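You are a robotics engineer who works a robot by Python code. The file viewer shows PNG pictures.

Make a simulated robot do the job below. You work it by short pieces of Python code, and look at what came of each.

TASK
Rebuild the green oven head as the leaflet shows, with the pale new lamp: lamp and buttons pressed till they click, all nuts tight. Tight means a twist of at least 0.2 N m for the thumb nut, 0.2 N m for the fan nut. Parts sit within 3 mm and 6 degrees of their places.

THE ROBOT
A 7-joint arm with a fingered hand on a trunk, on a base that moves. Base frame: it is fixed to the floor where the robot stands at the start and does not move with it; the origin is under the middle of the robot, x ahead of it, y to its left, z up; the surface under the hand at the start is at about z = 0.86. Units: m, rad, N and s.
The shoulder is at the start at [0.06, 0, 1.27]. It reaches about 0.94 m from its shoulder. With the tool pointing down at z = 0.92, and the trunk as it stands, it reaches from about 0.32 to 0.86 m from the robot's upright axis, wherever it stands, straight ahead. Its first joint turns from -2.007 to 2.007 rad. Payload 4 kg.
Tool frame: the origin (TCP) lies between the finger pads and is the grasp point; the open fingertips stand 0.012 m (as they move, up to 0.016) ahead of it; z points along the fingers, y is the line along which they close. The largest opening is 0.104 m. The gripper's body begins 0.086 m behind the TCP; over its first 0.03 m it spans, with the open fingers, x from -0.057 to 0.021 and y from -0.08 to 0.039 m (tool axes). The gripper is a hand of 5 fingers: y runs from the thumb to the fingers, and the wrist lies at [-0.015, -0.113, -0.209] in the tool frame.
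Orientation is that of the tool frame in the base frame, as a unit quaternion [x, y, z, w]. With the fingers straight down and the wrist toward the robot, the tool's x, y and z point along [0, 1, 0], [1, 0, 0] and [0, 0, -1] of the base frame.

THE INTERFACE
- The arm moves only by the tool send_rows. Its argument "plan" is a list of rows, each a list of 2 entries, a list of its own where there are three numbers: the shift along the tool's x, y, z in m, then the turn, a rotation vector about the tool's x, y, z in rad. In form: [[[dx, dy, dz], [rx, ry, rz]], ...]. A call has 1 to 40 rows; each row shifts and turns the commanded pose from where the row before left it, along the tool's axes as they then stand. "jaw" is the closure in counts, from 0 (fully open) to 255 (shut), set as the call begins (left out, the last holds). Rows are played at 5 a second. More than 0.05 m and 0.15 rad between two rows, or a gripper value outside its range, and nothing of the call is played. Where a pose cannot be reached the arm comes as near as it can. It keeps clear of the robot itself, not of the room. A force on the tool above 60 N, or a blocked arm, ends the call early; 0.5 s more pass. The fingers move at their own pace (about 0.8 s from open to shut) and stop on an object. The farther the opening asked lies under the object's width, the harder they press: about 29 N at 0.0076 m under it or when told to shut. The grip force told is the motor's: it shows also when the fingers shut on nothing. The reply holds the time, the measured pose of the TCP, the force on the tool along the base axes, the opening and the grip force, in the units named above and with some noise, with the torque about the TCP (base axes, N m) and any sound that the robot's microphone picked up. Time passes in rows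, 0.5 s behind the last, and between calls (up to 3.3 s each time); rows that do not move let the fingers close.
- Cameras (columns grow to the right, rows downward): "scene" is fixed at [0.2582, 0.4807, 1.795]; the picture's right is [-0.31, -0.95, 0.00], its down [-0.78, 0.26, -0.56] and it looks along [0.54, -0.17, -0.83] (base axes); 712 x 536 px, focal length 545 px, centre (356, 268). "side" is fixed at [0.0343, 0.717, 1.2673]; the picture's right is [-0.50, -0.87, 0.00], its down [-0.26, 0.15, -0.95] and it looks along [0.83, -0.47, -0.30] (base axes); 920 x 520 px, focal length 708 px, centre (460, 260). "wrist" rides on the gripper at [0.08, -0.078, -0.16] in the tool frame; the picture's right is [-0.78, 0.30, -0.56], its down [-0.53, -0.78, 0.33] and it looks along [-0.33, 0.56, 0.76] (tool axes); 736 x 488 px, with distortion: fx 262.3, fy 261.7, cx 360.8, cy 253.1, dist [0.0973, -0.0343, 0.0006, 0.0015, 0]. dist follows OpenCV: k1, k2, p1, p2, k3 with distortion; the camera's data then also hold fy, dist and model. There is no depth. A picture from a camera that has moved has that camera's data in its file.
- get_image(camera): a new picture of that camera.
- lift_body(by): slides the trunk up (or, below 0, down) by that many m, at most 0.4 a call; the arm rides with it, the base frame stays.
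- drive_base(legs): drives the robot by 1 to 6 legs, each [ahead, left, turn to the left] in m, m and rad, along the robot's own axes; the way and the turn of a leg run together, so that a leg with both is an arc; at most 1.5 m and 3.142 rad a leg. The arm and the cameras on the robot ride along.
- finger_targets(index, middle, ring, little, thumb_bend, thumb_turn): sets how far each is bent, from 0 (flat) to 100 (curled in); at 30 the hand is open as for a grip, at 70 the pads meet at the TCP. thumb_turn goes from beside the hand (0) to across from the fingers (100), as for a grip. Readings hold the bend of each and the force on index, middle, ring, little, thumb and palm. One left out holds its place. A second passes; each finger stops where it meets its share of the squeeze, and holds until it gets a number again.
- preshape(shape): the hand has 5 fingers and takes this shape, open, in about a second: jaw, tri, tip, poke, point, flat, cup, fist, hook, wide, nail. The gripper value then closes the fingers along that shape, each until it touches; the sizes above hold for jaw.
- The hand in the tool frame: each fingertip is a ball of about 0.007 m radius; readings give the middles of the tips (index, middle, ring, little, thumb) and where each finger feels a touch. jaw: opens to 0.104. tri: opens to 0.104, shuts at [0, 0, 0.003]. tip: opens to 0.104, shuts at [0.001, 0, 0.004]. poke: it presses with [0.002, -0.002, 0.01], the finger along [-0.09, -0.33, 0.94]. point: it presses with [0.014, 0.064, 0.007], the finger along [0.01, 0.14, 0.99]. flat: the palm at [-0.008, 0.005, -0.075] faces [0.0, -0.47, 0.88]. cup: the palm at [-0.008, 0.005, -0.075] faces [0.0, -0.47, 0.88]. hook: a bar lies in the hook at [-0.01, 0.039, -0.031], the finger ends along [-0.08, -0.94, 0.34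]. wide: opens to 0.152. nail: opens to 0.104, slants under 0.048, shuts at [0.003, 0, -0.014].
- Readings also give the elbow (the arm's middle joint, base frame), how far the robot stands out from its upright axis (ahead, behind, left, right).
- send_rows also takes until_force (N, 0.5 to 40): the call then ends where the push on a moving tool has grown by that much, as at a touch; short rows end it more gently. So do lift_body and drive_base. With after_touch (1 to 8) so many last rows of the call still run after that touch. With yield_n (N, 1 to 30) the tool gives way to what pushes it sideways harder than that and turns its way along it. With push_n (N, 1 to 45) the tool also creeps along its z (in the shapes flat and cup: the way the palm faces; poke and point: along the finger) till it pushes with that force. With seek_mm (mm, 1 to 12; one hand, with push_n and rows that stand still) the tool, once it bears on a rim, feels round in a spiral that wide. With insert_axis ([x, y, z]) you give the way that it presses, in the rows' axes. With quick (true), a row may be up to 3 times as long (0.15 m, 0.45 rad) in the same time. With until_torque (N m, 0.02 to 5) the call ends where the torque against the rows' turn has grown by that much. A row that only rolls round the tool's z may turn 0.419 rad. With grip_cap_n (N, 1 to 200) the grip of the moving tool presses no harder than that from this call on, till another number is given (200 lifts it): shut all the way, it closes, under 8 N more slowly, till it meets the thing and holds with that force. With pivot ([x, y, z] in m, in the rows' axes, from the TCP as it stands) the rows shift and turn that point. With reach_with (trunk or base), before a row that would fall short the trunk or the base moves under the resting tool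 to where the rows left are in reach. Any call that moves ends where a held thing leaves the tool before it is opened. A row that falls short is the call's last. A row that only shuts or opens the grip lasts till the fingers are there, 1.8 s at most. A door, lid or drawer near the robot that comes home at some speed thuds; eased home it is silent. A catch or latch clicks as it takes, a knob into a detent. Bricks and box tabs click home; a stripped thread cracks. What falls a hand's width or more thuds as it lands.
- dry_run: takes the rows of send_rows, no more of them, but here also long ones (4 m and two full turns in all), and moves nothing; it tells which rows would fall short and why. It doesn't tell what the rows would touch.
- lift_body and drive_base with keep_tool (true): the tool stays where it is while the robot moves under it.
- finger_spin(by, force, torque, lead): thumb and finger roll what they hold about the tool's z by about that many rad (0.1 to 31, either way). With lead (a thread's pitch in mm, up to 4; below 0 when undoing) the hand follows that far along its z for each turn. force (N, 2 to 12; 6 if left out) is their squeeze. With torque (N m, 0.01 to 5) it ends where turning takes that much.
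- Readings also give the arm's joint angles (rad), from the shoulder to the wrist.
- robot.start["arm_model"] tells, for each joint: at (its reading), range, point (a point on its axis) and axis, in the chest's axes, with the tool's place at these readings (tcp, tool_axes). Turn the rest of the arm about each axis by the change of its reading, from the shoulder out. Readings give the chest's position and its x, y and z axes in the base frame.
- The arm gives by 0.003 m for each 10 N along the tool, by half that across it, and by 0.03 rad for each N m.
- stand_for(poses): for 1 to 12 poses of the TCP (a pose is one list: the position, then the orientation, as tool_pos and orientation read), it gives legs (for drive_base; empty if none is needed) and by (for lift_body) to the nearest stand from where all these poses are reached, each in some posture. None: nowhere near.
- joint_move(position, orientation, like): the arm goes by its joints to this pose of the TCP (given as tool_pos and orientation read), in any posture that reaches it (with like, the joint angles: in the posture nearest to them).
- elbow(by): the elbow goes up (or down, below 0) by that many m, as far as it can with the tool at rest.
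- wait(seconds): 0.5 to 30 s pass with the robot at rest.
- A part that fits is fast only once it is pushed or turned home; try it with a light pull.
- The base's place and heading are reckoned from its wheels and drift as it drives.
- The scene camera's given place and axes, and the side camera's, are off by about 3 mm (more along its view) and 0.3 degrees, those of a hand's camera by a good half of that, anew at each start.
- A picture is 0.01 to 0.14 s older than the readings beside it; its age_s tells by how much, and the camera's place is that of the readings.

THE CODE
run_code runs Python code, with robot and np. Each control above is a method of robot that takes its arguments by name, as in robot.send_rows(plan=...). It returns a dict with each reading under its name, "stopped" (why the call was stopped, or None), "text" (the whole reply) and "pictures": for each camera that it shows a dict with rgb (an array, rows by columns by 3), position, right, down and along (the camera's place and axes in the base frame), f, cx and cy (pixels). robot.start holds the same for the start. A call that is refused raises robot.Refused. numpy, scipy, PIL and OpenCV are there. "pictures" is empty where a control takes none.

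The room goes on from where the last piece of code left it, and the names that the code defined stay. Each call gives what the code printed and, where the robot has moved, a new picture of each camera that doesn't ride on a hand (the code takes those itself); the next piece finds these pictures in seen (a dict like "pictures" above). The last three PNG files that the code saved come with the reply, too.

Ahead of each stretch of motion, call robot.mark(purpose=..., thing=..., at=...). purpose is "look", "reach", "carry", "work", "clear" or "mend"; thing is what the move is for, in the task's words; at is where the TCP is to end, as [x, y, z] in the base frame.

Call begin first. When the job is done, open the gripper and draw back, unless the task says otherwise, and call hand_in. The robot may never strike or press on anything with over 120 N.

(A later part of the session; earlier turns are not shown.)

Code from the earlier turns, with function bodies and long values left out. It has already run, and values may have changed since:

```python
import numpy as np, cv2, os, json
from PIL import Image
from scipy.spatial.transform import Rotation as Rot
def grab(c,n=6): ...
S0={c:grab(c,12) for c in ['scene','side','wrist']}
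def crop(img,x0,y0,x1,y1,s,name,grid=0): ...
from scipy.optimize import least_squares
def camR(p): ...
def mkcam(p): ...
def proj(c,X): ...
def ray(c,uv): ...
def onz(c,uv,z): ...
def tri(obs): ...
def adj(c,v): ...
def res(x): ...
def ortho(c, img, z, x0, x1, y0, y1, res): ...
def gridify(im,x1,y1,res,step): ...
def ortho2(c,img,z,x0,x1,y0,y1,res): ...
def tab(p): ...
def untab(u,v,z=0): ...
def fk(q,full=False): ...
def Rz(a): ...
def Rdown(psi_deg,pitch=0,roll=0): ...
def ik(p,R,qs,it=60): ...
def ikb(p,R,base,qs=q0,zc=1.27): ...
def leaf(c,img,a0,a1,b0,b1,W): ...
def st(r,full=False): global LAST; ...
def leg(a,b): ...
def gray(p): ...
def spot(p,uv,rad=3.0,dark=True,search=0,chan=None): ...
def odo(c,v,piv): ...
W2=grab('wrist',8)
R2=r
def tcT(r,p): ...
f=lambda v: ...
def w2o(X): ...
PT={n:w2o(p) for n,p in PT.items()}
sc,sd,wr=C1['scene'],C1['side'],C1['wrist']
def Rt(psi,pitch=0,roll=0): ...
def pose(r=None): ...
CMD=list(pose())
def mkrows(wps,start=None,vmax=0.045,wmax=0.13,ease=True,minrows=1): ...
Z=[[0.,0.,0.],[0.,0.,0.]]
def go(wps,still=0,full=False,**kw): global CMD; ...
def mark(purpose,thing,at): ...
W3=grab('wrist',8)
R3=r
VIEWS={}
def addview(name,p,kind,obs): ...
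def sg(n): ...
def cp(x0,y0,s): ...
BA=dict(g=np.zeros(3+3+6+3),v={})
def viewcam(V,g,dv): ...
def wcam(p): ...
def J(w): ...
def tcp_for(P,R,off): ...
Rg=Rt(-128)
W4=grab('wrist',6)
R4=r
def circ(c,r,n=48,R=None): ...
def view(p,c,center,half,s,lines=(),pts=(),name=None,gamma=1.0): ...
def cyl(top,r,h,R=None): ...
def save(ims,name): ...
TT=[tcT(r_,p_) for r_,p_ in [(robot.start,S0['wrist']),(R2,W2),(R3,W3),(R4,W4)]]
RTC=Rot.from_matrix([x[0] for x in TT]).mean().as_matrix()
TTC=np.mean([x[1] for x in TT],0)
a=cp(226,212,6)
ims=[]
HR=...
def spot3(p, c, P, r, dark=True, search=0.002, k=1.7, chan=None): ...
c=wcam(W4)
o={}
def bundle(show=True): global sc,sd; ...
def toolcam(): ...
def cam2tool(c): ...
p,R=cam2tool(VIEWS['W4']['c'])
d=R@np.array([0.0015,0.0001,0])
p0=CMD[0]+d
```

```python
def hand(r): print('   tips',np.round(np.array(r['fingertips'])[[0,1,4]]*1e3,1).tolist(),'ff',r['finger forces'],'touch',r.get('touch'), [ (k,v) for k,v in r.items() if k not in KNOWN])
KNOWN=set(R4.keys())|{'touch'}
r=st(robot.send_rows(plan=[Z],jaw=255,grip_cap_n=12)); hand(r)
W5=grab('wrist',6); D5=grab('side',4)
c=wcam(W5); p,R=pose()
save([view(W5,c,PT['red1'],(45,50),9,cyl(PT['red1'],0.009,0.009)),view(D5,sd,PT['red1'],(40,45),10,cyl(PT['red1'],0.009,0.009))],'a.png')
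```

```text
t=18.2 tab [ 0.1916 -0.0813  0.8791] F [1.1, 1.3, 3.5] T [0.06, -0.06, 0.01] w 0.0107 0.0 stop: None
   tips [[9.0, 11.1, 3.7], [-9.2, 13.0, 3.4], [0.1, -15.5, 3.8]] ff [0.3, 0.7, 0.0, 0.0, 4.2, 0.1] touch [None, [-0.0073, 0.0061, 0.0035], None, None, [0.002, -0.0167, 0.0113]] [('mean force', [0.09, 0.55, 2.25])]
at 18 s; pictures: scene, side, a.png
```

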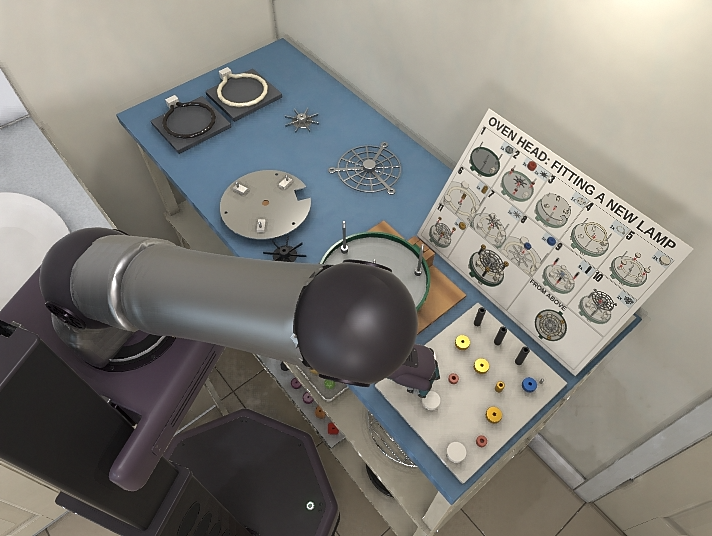

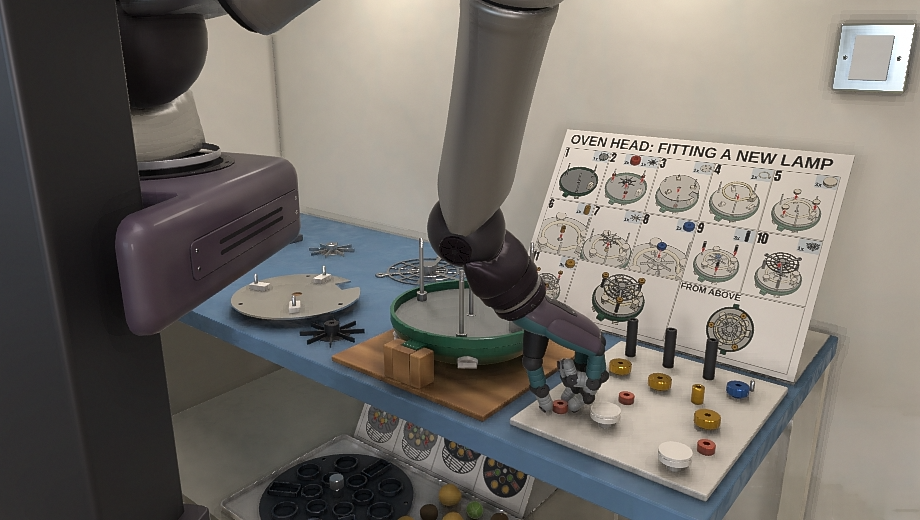

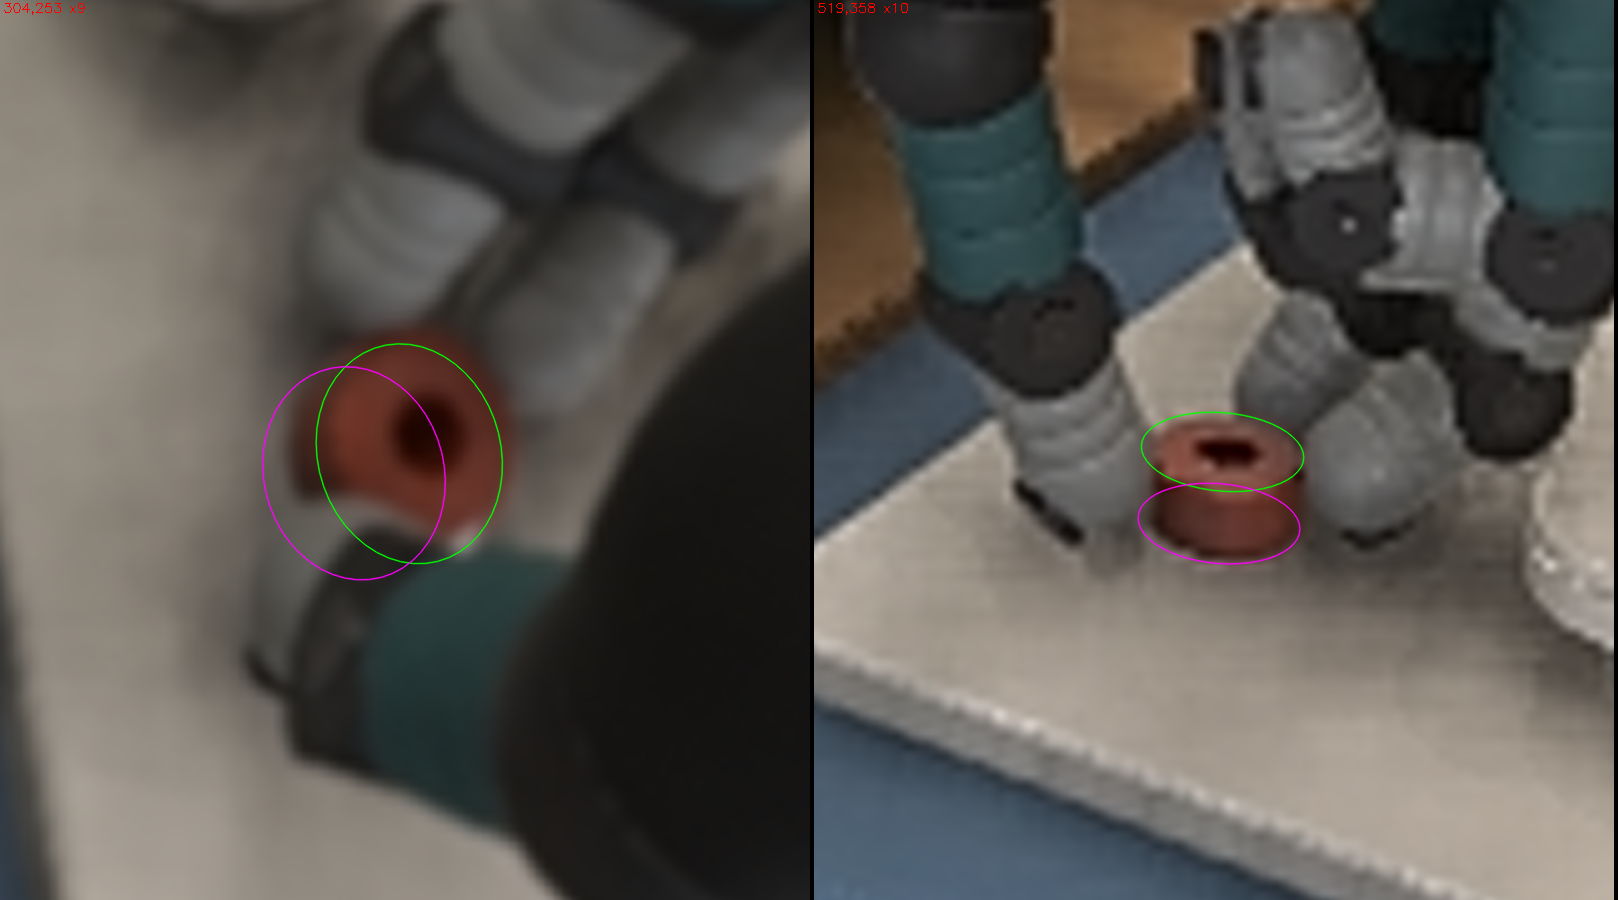

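```python
r=st(robot.send_rows(plan=[[[0,0,-0.0005],[0,0,0]],Z],jaw=255)); hand(r)
CMD[0]=CMD[0]+[0,0,0.0005]
W5=grab('wrist',6); D5=grab('side',4)
c=wcam(W5); p,R=pose()
save([view(W5,c,PT['red1'],(45,50),9,cyl(PT['red1'],0.009,0.009)),view(D5,sd,PT['red1'],(40,45),10,cyl(PT['red1'],0.009,0.009))],'a.png')
```

```text
t=19.2 tab [ 0.1915 -0.0812  0.8791] F [-0.7, -0.1, 1.7] T [-0.02, 0.05, -0.05] w 0.0071 8.7 stop: None
   tips [[7.8, 7.3, 3.1], [-9.2, 13.0, 3.4], [1.3, -12.4, 2.8]] ff [2.5, 7.8, 0.0, 0.0, 8.0, 0.0] touch [[0.0037, 0.0048, 0.0027], [-0.0069, 0.0093, 0.0035], None, None, [-0.0015, -0.0069, 0.0029]] []
at 19 s; pictures: scene, side, a.png
```

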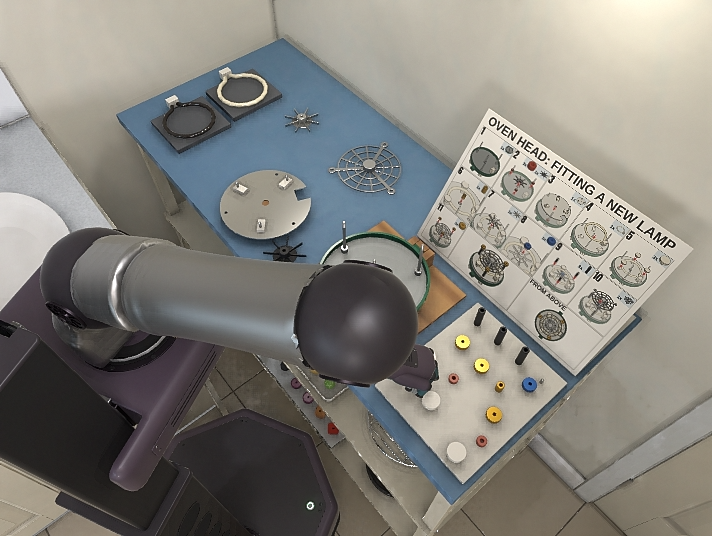

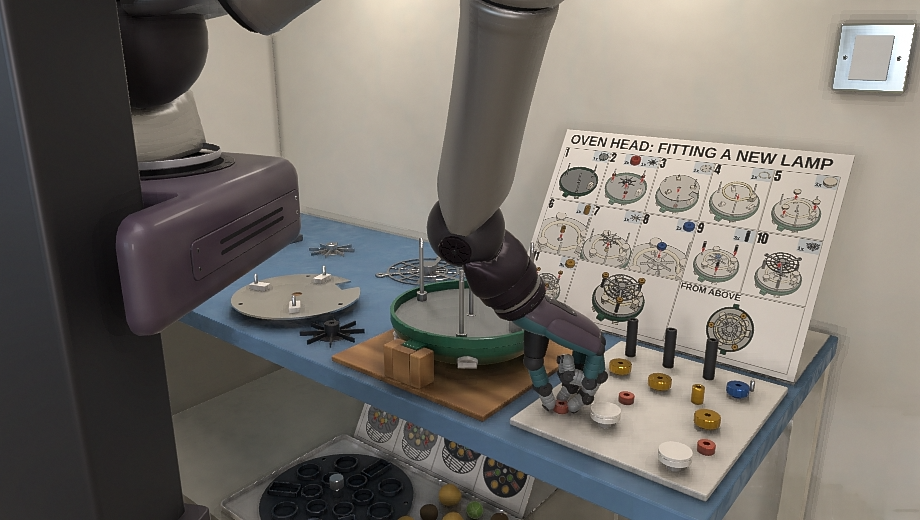

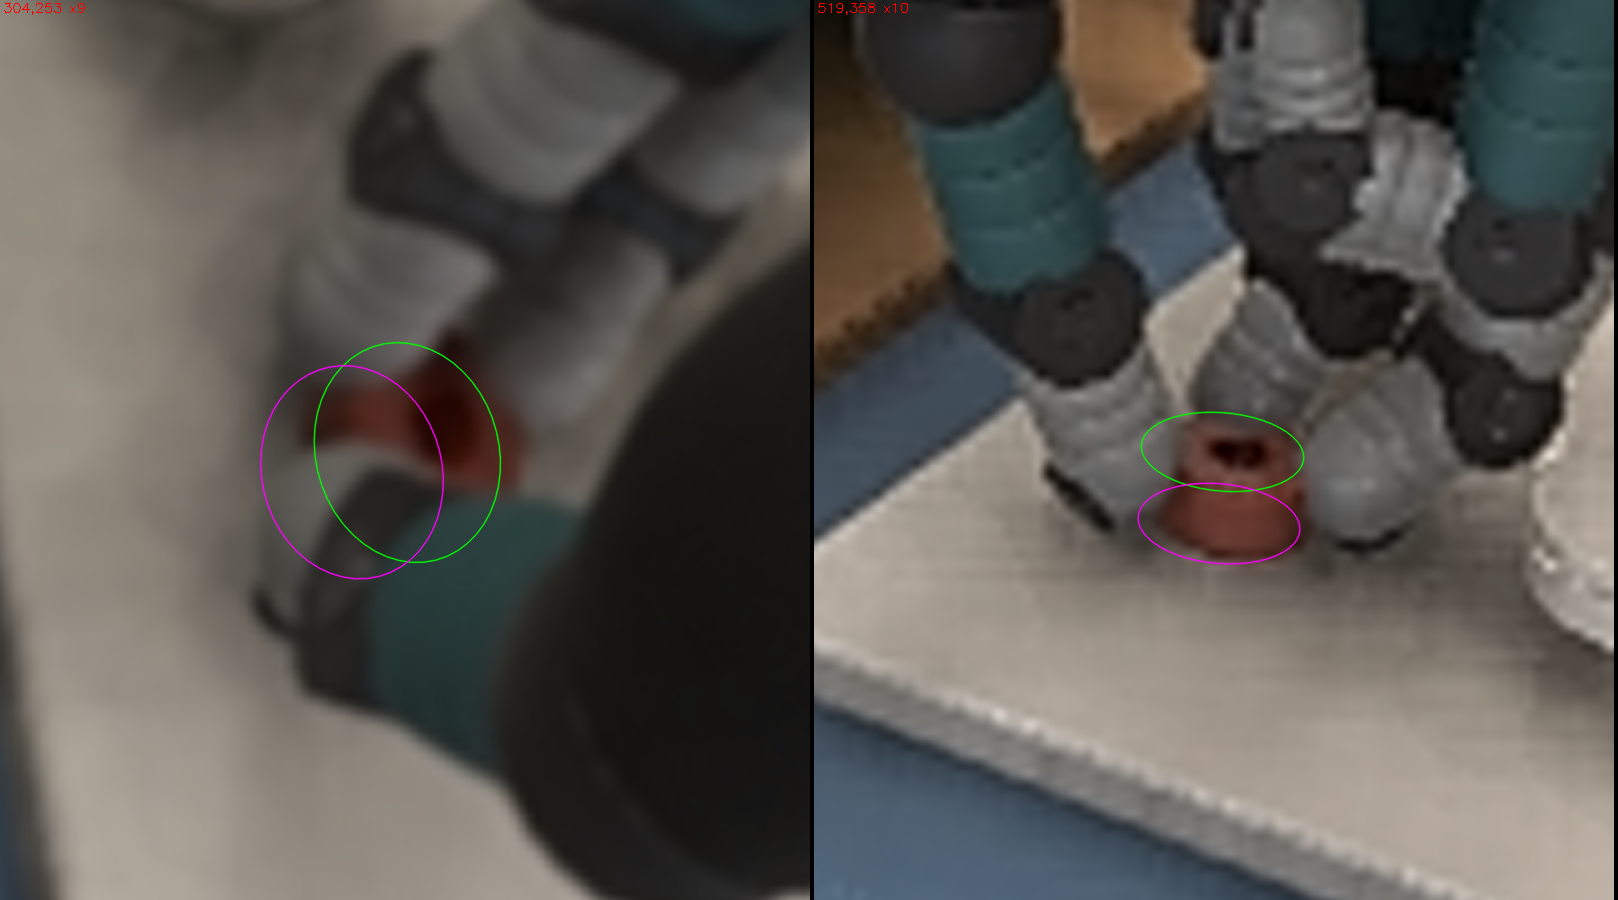

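```python
HOLD=np.array([-0.001,0.001,0.0115])   # bottom middle of the part, tool frame
tgt=tcp_for(PT['sA']+[0,0,0.010],Rg,HOLD)
p0=CMD[0]
wp=[(p0+[0,0,0.012],Rg,0.012),(p0+[0,0,0.13],Rg),((p0*0.7+tgt*0.3)*[1,1,0]+[0,0,1.055],Rg),((p0*0.15+tgt*0.85)*[1,1,0]+[0,0,1.05],Rg),(tgt,Rg,0.025)]
print(robot.dry_run(plan=mkrows(wp)[0])['text'])
mark('carry','red spacer',tgt-[0,0,0.07])
r=go(wp,vmax=0.04,still=2); hand(r)
def look(n=6):
    global Wc,Dc,Sc
    Wc=grab('wrist',n); Dc=grab('side',n); Sc=grab('scene',n)
look()
c=wcam(Wc); p,R=pose(); b=p+R@HOLD
L=cyl(b+[0,0,0.009],0.009,0.009)+cyl(PT['sA'],0.00275,0.02)
save([view(Wc,c,b,(40,45),9,L),view(Dc,sd,b,(25,30),13,L)],'a.png')
crop(Wc,0,0,736,488,2,'b.png')
```

```text
every row is in reach
fingertips at the last pose, as now bent (base frame): [[0.887, 0.292, 1.023], [0.869, 0.291, 1.022], [0.86, 0.316, 1.087], [0.85, 0.319, 1.093], [0.886, 0.312, 1.023]]
t=23.7 tab [ 0.4648 -0.1548  1.0274] F [-0.1, -0.1, 0.0] T [0.0, -0.03, -0.05] w 0.0069 10.9 stop: None
   rows 14 err mm [-1.3  0.5  1.3] rot [ 0.002 -0.    -0.003] q [0.78, 0.74, 0.733, 2.182, -1.749, 0.955, 2.433]
   tips [[8.2, 7.5, 2.7], [-8.2, 13.3, 4.3], [0.2, -12.2, 2.8]] ff [1.6, 10.3, 0.1, 0.0, 9.8, 0.0] touch [[0.0045, 0.0048, 0.0025], [-0.0066, 0.0092, 0.0039], None, None, [-0.0018, -0.0065, 0.0029]] [('mean force', [0.13, 0.14, -0.18])]
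at 24 s; pictures: scene, side, a.png, b.png
```

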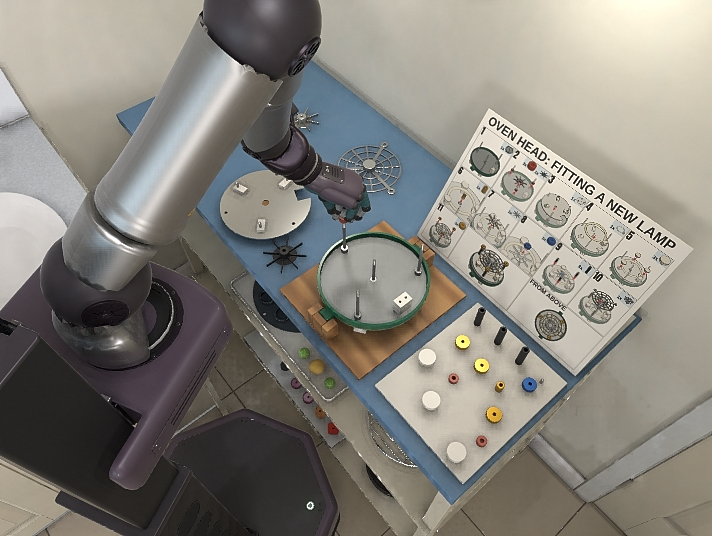

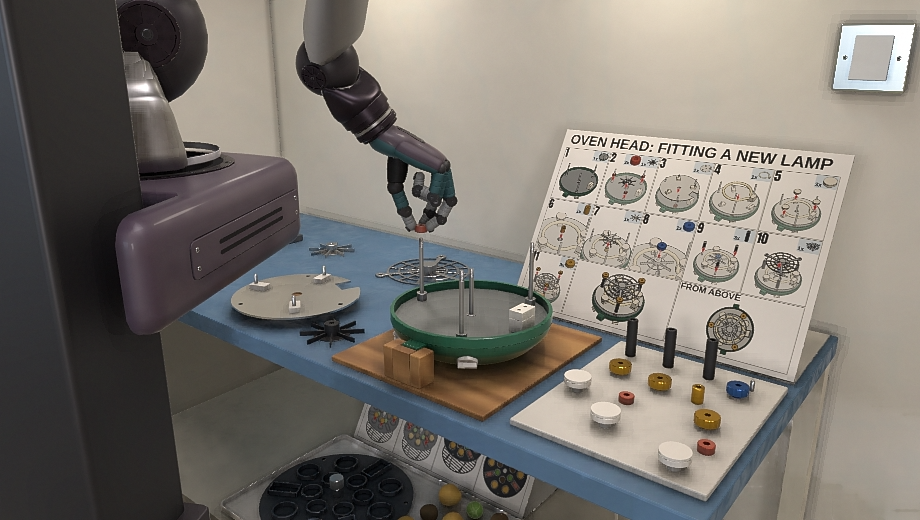

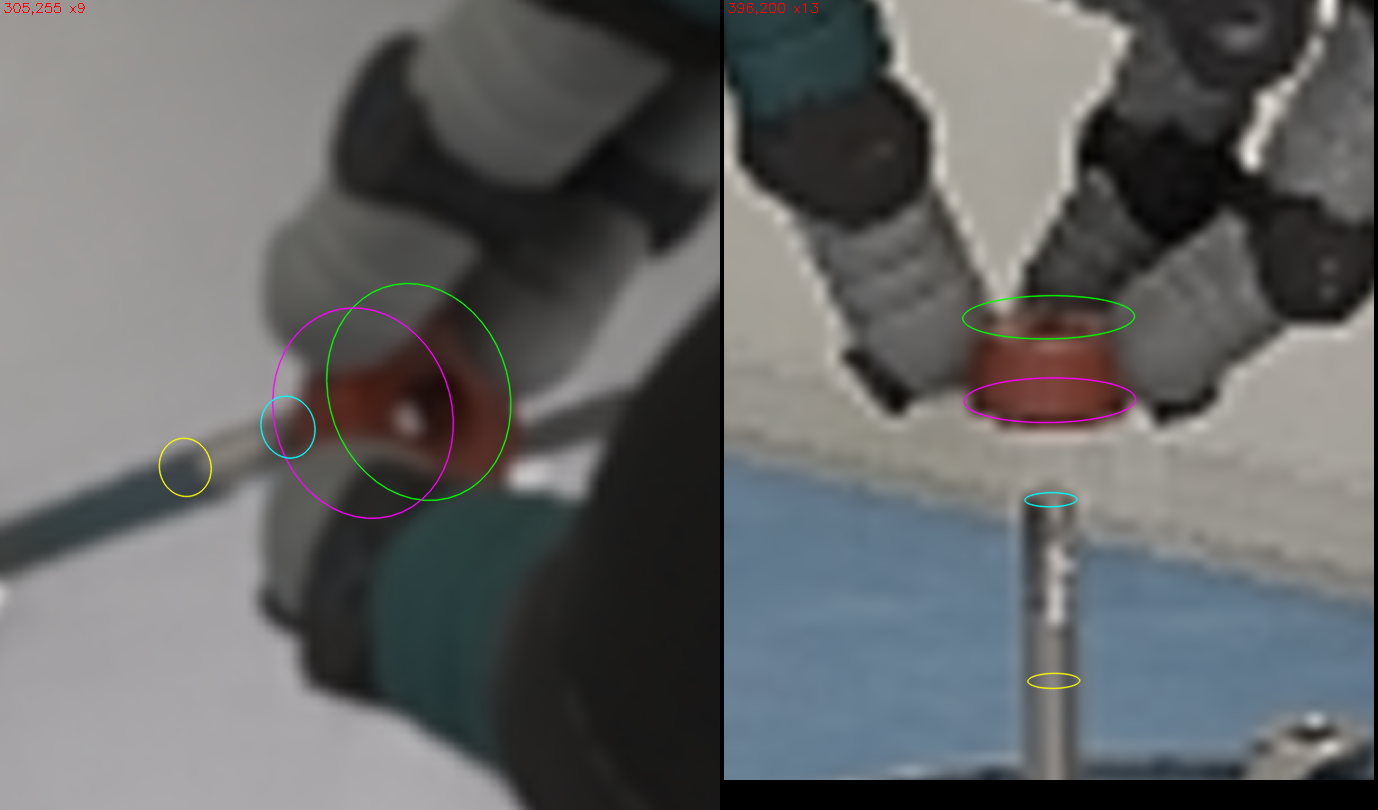

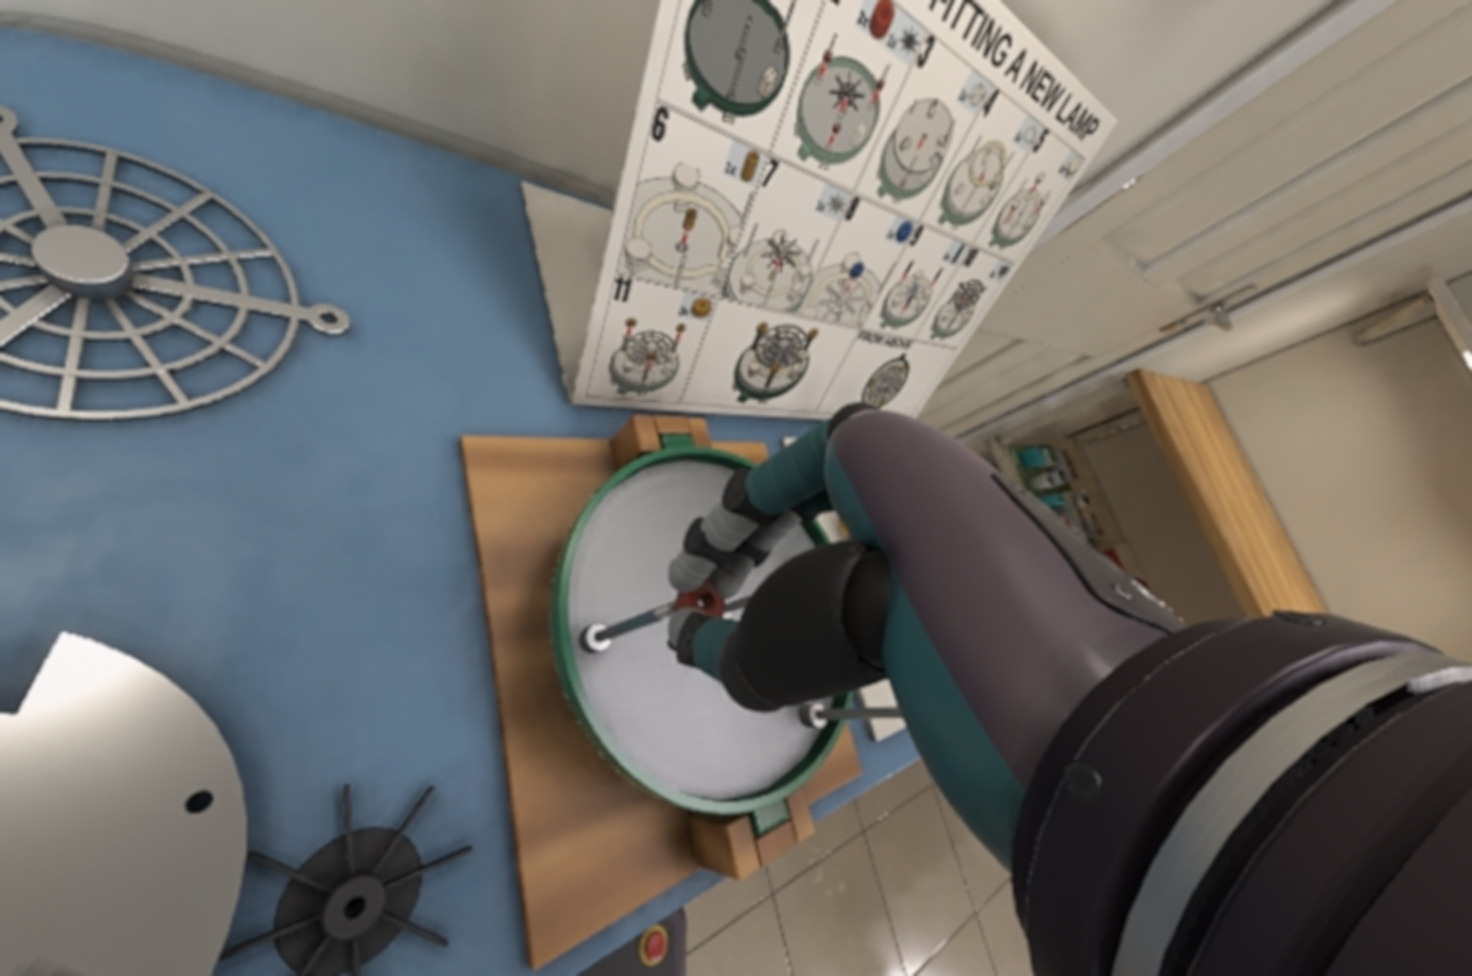

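```python
def axisfit(p,c,P,r,z0,z1,rng=0.003,show=False):
    # lateral offset (m) of an upright rod through P between heights z0..z1, and the lateral unit vector
    a=np.array([P[0]-c['t'][0],P[1]-c['t'][1],0]); a/=np.linalg.norm(a); l=np.array([a[1],-a[0],0])
    res=0.0001; s=np.arange(-r-rng-0.002,r+rng+0.002,res); zs=np.linspace(z0,z1,40)
    G=np.array([P[0],P[1],0])+s[None,:,None]*l+zs[:,None,None]*np.array([0,0,1.])
    uv=proj(c,G)-0.5; im=cv2.remap(p['f32'],uv[...,0].astype(np.float32),uv[...,1].astype(np.float32),cv2.INTER_CUBIC)
    g=np.linalg.norm(np.gradient(im,axis=1),axis=2).mean(0); g=cv2.GaussianBlur(g[None],(0,0),2)[0]
    best=(-1,0,0)
    for rr in np.arange(r-0.0005,r+0.00051,0.00005):
        o=np.arange(-rng,rng,0.00005); v=np.sqrt(np.interp(o-rr,s,g)*np.interp(o+rr,s,g)); i=np.argmax(v)
        if v[i]>best[0]: best=(v[i],o[i],rr)
    return best[1],l,best[2]
def latoff(c,uv,P):
    # lateral offset of the pixel's ray from the upright line through P
    a=np.array([P[0]-c['t'][0],P[1]-c['t'][1],0]); D=np.linalg.norm(a); a/=D; l=np.array([a[1],-a[0],0]); d=ray(c,uv); t=D/(d@a)
    return t*(d@l),c['t'][2]+t*d[2]
print(axisfit(Wc,c,PT['sA'],0.0028,0.975,0.995),axisfit(Wc,c,PT['sA'],0.0028,0.935,0.96))
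for n in ['sA','sB','sC']: print(n,axisfit(S0['side'],sd,PT[n],0.003,0.95,0.99),axisfit(S0['scene'],sc,PT[n],0.003,0.95,0.99))
print(axisfit(W3,VIEWS['W3']['c'],PT['sA'],0.003,0.96,0.99),axisfit(W3,VIEWS['W3']['c'],PT['shaft'],0.003,0.93,0.96))
print('part',axisfit(Dc,sd,PT['sA'],0.009,1.0135,1.017))
Wc=grab('wrist',16)
save([view(Wc,c,b+[0,0,.005],(20,20),22,gamma=0.55),view(Dc,sd,b,(13,15),25)],'a.png')
```

```text
(np.float64(0.001200000000000011), array([-0.5002,  0.8659,  0.    ]), np.float64(0.0028000000000000013)) (np.float64(0.0013000000000000112), array([-0.5002,  0.8659,  0.    ]), np.float64(0.002700000000000001))
sA (np.float64(-0.002199999999999998), array([-0.4419, -0.8971,  0.    ]), np.float64(0.002900000000000001)) (np.float64(7.806255641895632e-18), array([-0.2759, -0.9612,  0.    ]), np.float64(0.002900000000000001))
sB (np.float64(-4.9999999999992325e-05), array([-0.5814, -0.8136,  0.    ]), np.float64(0.002850000000000001)) (np.float64(5.000000000000794e-05), array([-0.4938, -0.8696,  0.    ]), np.float64(0.002850000000000001))
sC (np.float64(5.000000000000794e-05), array([-0.4943, -0.8693,  0.    ]), np.float64(0.0030500000000000015)) (np.float64(-0.00039999999999999324), array([-0.3159, -0.9488,  0.    ]), np.float64(0.0027000000000000006))
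(np.float64(-4.9999999999992325e-05), array([-0.4814, -0.8765,  0.    ]), np.float64(0.0029500000000000012)) (np.float64(0.00010000000000000807), array([-0.8993, -0.4373,  0.    ]), np.float64(0.002800000000000001))
part (np.float64(0.0011500000000000113), array([-0.4419, -0.8971,  0.    ]), np.float64(0.009449999999999993))
at 24 s; pictures: a.png
```

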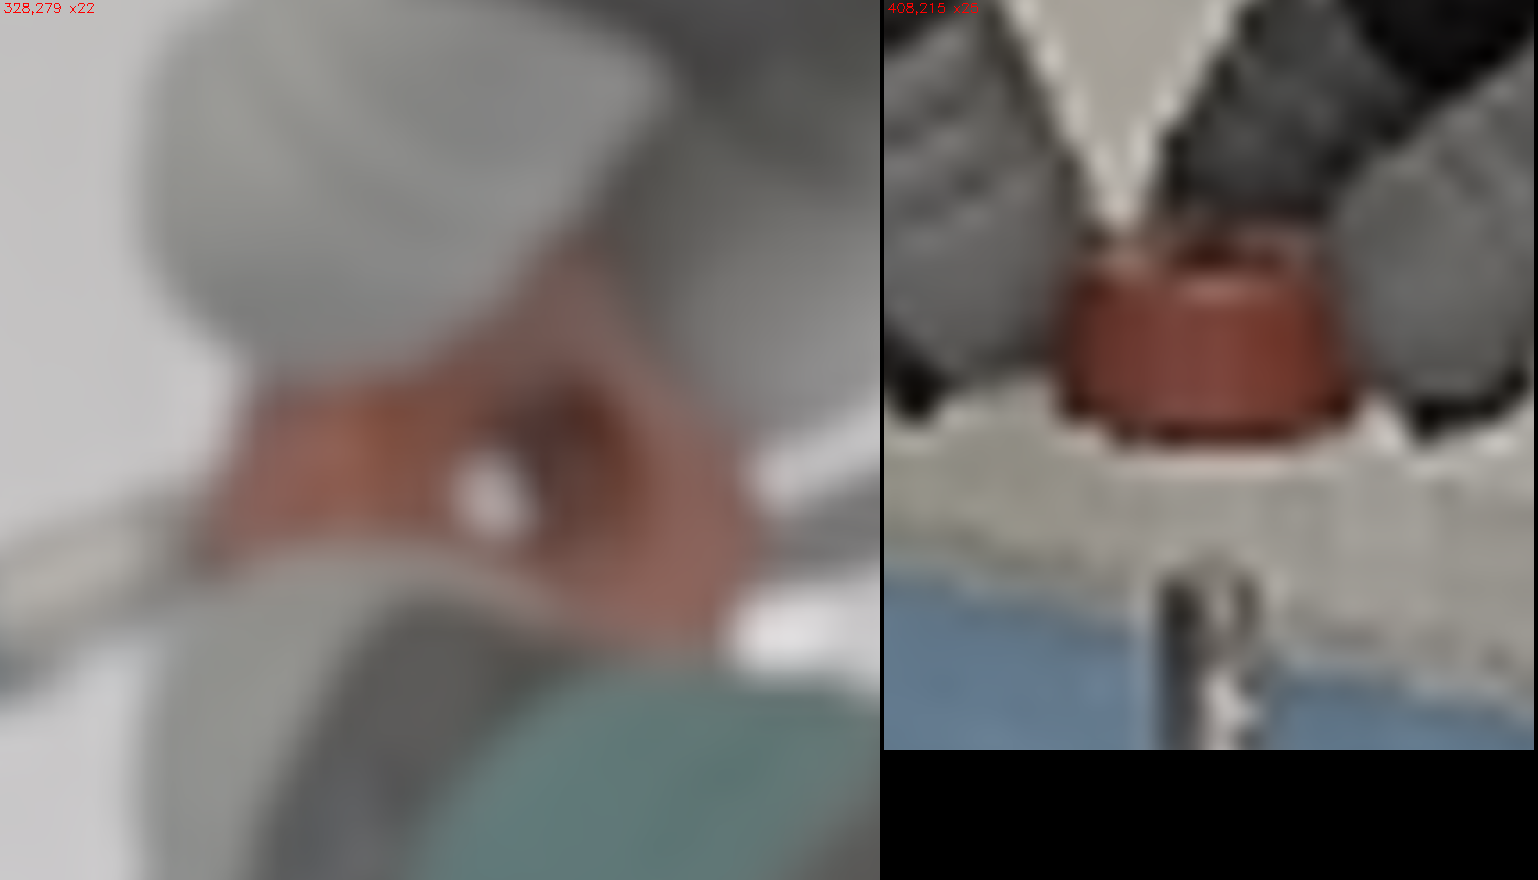

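```python
a=cp(328,279,22)
print(latoff(c,a(550,470),PT['sA']),latoff(c,a(492,495),PT['sA']))
a2=cp(408,215,25)
print(latoff(sd,a2(1209-884,420),PT['sA']),latoff(sd,a2(1210.5-884,600),PT['sA']))
```

```text
(np.float64(0.002816703120235689), np.float64(1.0267037976787534)) (np.float64(0.0029330566575562714), np.float64(1.022942517546591))
(np.float64(-6.19727404635361e-05), np.float64(1.014066427262325)) (np.float64(-0.00013581293926098073), np.float64(1.0038259481761105))
at 24 s; pictures: none, as the robot has not moved
```

```python
def solve2(*ms):
    A=np.array([m[1][:2] for m in ms]); b=np.array([m[0] for m in ms]); return np.r_[np.linalg.lstsq(A,b,rcond=None)[0],0]
def lat(c,P):
    a=np.array([P[0]-c['t'][0],P[1]-c['t'][1],0]); a/=np.linalg.norm(a); return np.array([a[1],-a[0],0])
e=solve2((0.00167,lat(c,PT['sA'])),(0.00007,lat(sd,PT['sA']))); print(e)
def go(wps,still=0,full=False,**kw):
    global CMD
    mk={k:kw.pop(k) for k in ['vmax','wmax','ease','minrows'] if k in kw}
    rows,end=mkrows(wps,**mk)
    r=robot.send_rows(plan=rows+[Z]*still,**kw); st(r,full)
    p,R=pose(r); e=p-end[0]; er=Rot.from_matrix(R@end[1].T).as_rotvec()
    print('   rows',len(rows),'err mm',np.round(e*1e3,1),'rot',np.round(er,3),'q',r['joint angles'],[(k,v) for k,v in r.items() if k not in KNOWN])
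    if r['stopped'] or np.linalg.norm(e)>0.005: CMD=[p,R]; print('   CMD reset')
    else: CMD=list(end)
    return r
KNOWN|={'joints allow a turn about the tool\'s z of'}
p0=CMD[0]-e
r=go([(p0-[0,0,0.004],None,0.002),(p0-[0,0,0.013],None,0.0015),(p0-[0,0,0.077],None,0.005)],ease=False,until_force=3.0); hand(r)
look(3); c=wcam(Wc); p,R=pose(); b=p+R@HOLD
save([view(Wc,c,b,(60,60),6),view(Dc,sd,b+[0,0,0.03],(55,70),6)],'a.png')
```

```text
[-0.0019  0.0008  0.    ]
t=28.6 tab [ 0.4666 -0.1583  0.9483] F [-0.3, 2.5, 0.8] T [0.0, 0.02, -0.01] w 0.0066 11.9 stop: None
   rows 22 err mm [-0.2 -1.1 -0.8] rot [ 0.002  0.002 -0.003] q [0.698, 0.99, 0.614, 2.112, -1.977, 1.007, 2.621] []
   tips [[7.7, 6.2, 2.9], [-8.6, 12.5, 3.3], [-1.3, -11.7, 3.1]] ff [1.2, 10.7, 0.0, 0.0, 11.7, 0.0] touch [[0.0028, 0.0053, 0.0025], [-0.0076, 0.0097, 0.0035], None, None, [-0.0021, -0.0063, 0.0034]] []
at 29 s; pictures: scene, side, a.png
```

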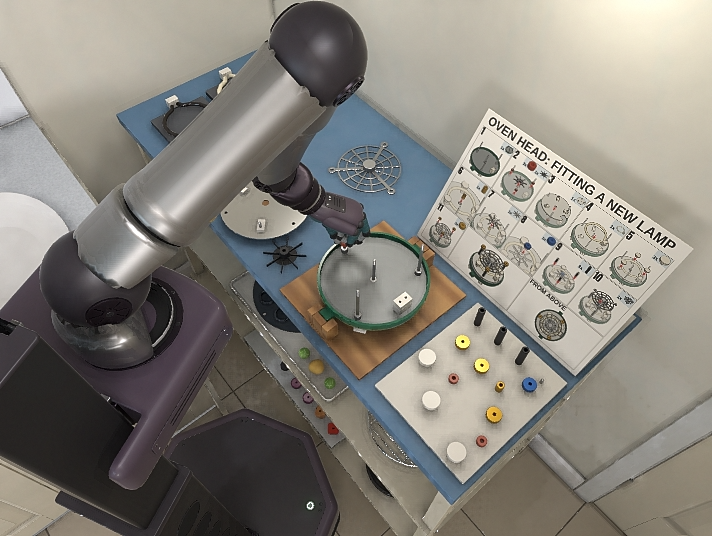

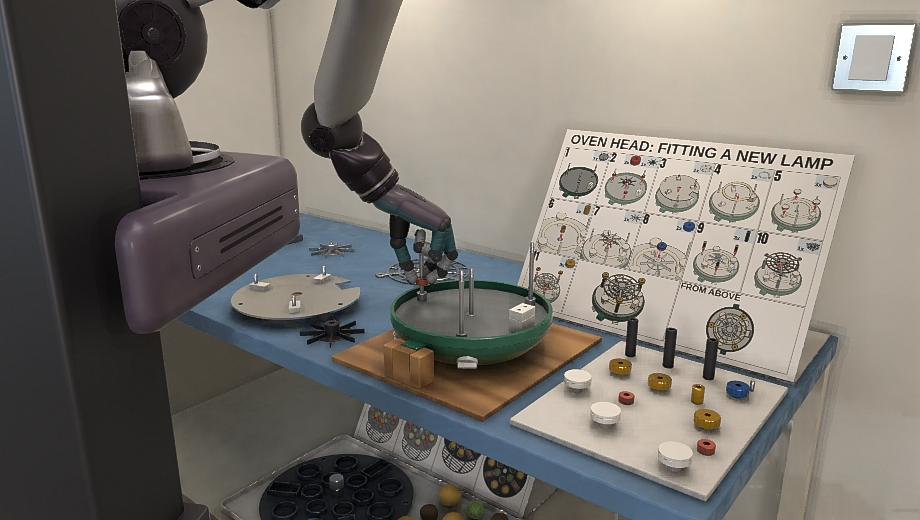

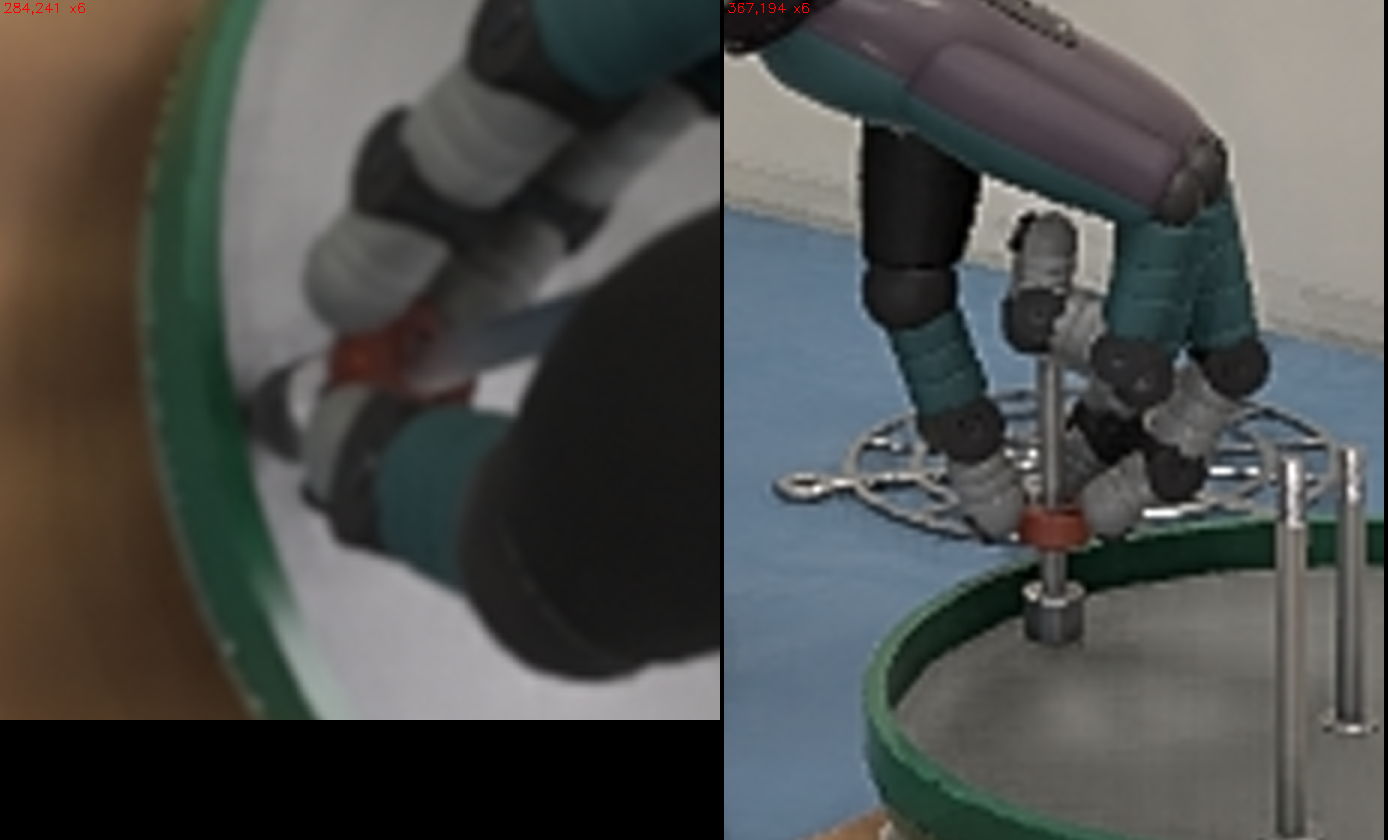

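```python
def release(thing,w=0.028,zup=1.04,still=2):
    global CMD
    p0=CMD[0].copy(); top=np.array([p0[0],p0[1],zup]); mark('clear',thing,top)
    rows,end=mkrows([(p0+[0,0,0.012],None,0.012),(top,None,0.04)])
    r=st(robot.send_rows(plan=[Z]*still+rows,jaw=J(w))); CMD=list(end); print([(k,v) for k,v in r.items() if k not in KNOWN]); return r
r=release('red spacer')
Rg=Rt(-145); OFF=np.array([-0.0003,0.0005,0])
g=tcp_for([*PT['red2'][:2],0.8797],Rg,OFF)
wp=[(untab(0.27,-0.145,1.045),Rt(-140)),(untab(0.17,-0.145,1.0),Rg),(g+[0,0,0.06],Rg),(g+[0,0,0.022],Rg,0.025)]
print(robot.dry_run(plan=mkrows(wp)[0])['text'])
mark('reach','red spacer',g)
r=go(wp,vmax=0.045,grip_cap_n=8,still=1)
look(5); c=wcam(Wc)
def locate(p,names,P0=None,search=0.004,prior=(0.002,0.0008),extra={},verbose=True):
    c=wcam(p); o=dict(extra)
    for n in names:
        uv,s=spot3(p,c,PT[n],HR[n],dark=n not in BRIGHT,search=search)
        if uv is not None and s>12: o[n]=(uv,0.25)
    f=lambda v: np.r_[np.concatenate([(proj(adj(c,v),PT[n])-uv)/sg_ for n,(uv,sg_) in o.items()]),v[:3]/prior[0],v[3:]/prior[1]]
    s=least_squares(f,np.zeros(6),loss='soft_l1',f_scale=2,x_scale=1e-3); c2=adj(c,s.x)
    if verbose: print('   cam corr',s.x,{n:np.round(proj(c2,PT[n])-uv,1).tolist() for n,(uv,_) in o.items()})
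    return c2,o
BRIGHT=set()
c,o=locate(Wc,['h1','h2','red2','nut1','nut2'])
p,R=cam2tool(c); print('part in tool',R.T@(PT['red2']-p),'true-cmd',p-CMD[0])
view(Wc,c,(300,250),(300,230),2.4,[],[PT[n] for n in PT],'a.png')
save([view(Dc,sd,PT['cA'],(30,30),10,cyl(PT['cA']+[0,0,.008],.009,.009))],'b.png')
```

```text
t=31.1 tab [ 0.4664 -0.1599  1.0405] F [-0.2, -0.2, -0.7] T [-0.02, 0.0, -0.01] w 0.0291 0.1 stop: None
[]
every row is in reach
fingertips at the last pose, as now bent (base frame): [[0.574, 0.171, 0.899], [0.56, 0.178, 0.9], [0.561, 0.211, 0.959], [0.552, 0.218, 0.965], [0.59, 0.21, 0.9]]
t=34.4 tab [ 0.1441 -0.1424  0.9015] F [-0.7, -0.3, 0.1] T [0.0, 0.0, -0.01] w 0.0291 0.1 stop: None
   rows 11 err mm [-0.2  2.  -0.2] rot [-0.006  0.002 -0.002] q [1.408, 1.086, 0.428, 1.95, -2.405, 0.707, 2.505] []
   cam corr [-0.0007 -0.0006 -0.001   0.0011  0.0012  0.0002] {'red2': [0.1, 0.1], 'nut1': [-0.2, 0.1], 'nut2': [0.0, -0.2]}
part in tool [0.0022 0.0022 0.0243] true-cmd [-0.0011  0.0029  0.0011]
Traceback (most recent call last):
  File "code27", line 27, in <module>
    view(Wc,c,(300,250),(300,230),2.4,[],[PT[n] for n in PT],'a.png')
    ~~~~^^^^^^^^^^^^^^^^^^^^^^^^^^^^^^^^^^^^^^^^^^^^^^^^^^^^^^^^^^^^^
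  File "code17", line 27, in view
    q=((proj(c,P) if len(P)==3 else np.array(P))-[x0,y0])*s-0.5; cv2.drawMarker(im,(int(round(q[0])),int(round(q[1]))),(0,255,0),0,9,1)
                                                                 ~~~~~~~~~~~~~~^^^^^^^^^^^^^^^^^^^^^^^^^^^^^^^^^^^^^^^^^^^^^^^^^^^^^^^^
cv2.error: OpenCV(4.12.0) :-1: error: (-5:Bad argument) in function 'drawMarker'
> Overload resolution failed:
>  - Can't parse 'position'. Sequence item with index 0 has a wrong type
>  - Can't parse 'position'. Sequence item with index 0 has a wrong type
at 34 s; pictures: scene, side
```

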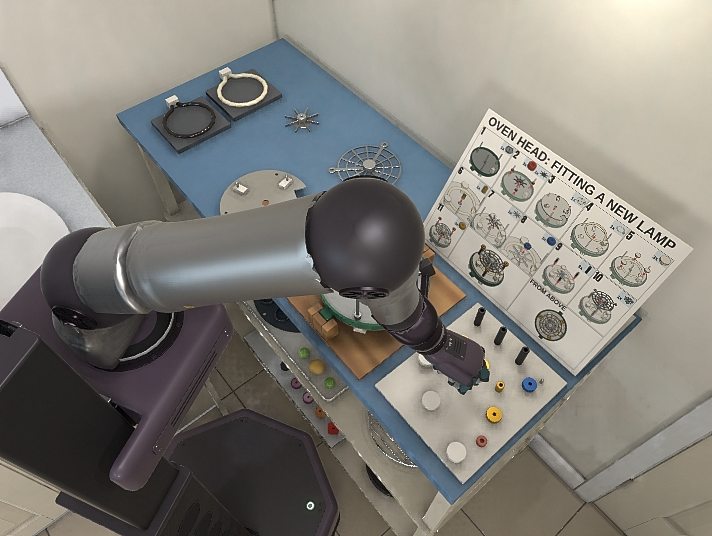

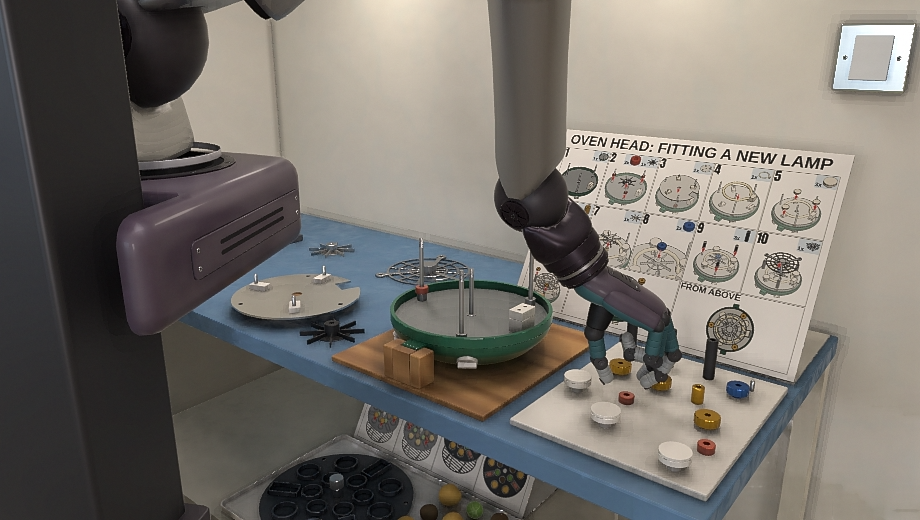

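```python
def view(p,c,center,half,s,lines=(),pts=(),name=None,gamma=1.0):
    uv=proj(c,center) if len(center)==3 else np.array(center)
    hx,hy=(half,half) if np.isscalar(half) else half
    x0,y0=int(uv[0]-hx),int(uv[1]-hy)
    src=p['f32'] if 'f32' in p else p['rgb'].astype(np.float32)
    M=np.array([[s,0,-x0*s+(s-1)/2],[0,s,-y0*s+(s-1)/2]],float)
    im=cv2.warpAffine(src,M,(int(2*hx*s),int(2*hy*s)),flags=cv2.INTER_CUBIC)
    im=np.ascontiguousarray((255*(np.clip(im,0,255)/255)**gamma).astype(np.uint8))
    cols=[(0,255,0),(255,0,255),(0,255,255),(255,255,0)]
    def vis(P):
        Y=(np.asarray(P)-c['t'])@c['R']; return bool(np.all((Y[...,2]>0)&(np.hypot(Y[...,0],Y[...,1])<1.7*Y[...,2])))
    for i,L in enumerate(lines):
        if not vis(L): continue
        q=(proj(c,L)-[x0,y0])*s-0.5; cv2.polylines(im,[np.int32(q*16)],False,cols[i%4],1,cv2.LINE_AA,4)
    for P in pts:
        if len(P)==3 and not vis(P): continue
        q=((proj(c,P) if len(P)==3 else np.array(P))-[x0,y0])*s-0.5; cv2.drawMarker(im,(int(round(q[0])),int(round(q[1]))),(0,255,0),0,9,1)
    cv2.putText(im,'%d,%d x%g'%(x0,y0,s),(3,12),0,0.45,(255,0,0),1)
    if name: Image.fromarray(im).save(name)
    return im
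print(Wc['position'],CMD[0]+CMD[1]@TTC)
Wd=grab('wrist',5); print(Wd['position'])
c2,o2=locate(Wd,['red2','nut1','nut2']); print({n:o2[n][0]-o[n][0] for n in o2})
p,R=cam2tool(c2); print('part in tool',R.T@(PT['red2']-p),'true-cmd',p-CMD[0])
view(Wd,c2,(300,250),(300,230),2.4,[],[PT[n] for n in PT],'a.png')
```

```text
[0.687  0.2152 1.0632] [0.6887 0.2136 1.0627]
[0.687  0.2152 1.0632]
   cam corr [-0.0007 -0.0006 -0.001   0.0011  0.0012  0.0002] {'red2': [0.1, 0.1], 'nut1': [-0.2, 0.1], 'nut2': [0.0, -0.2]}
{'red2': array([ 0.0125, -0.0042]), 'nut1': array([ 0.0013, -0.0019]), 'nut2': array([-0.0006, -0.0042])}
part in tool [0.0022 0.0022 0.0242] true-cmd [-0.0011  0.0029  0.0011]
at 34 s; pictures: a.png
```

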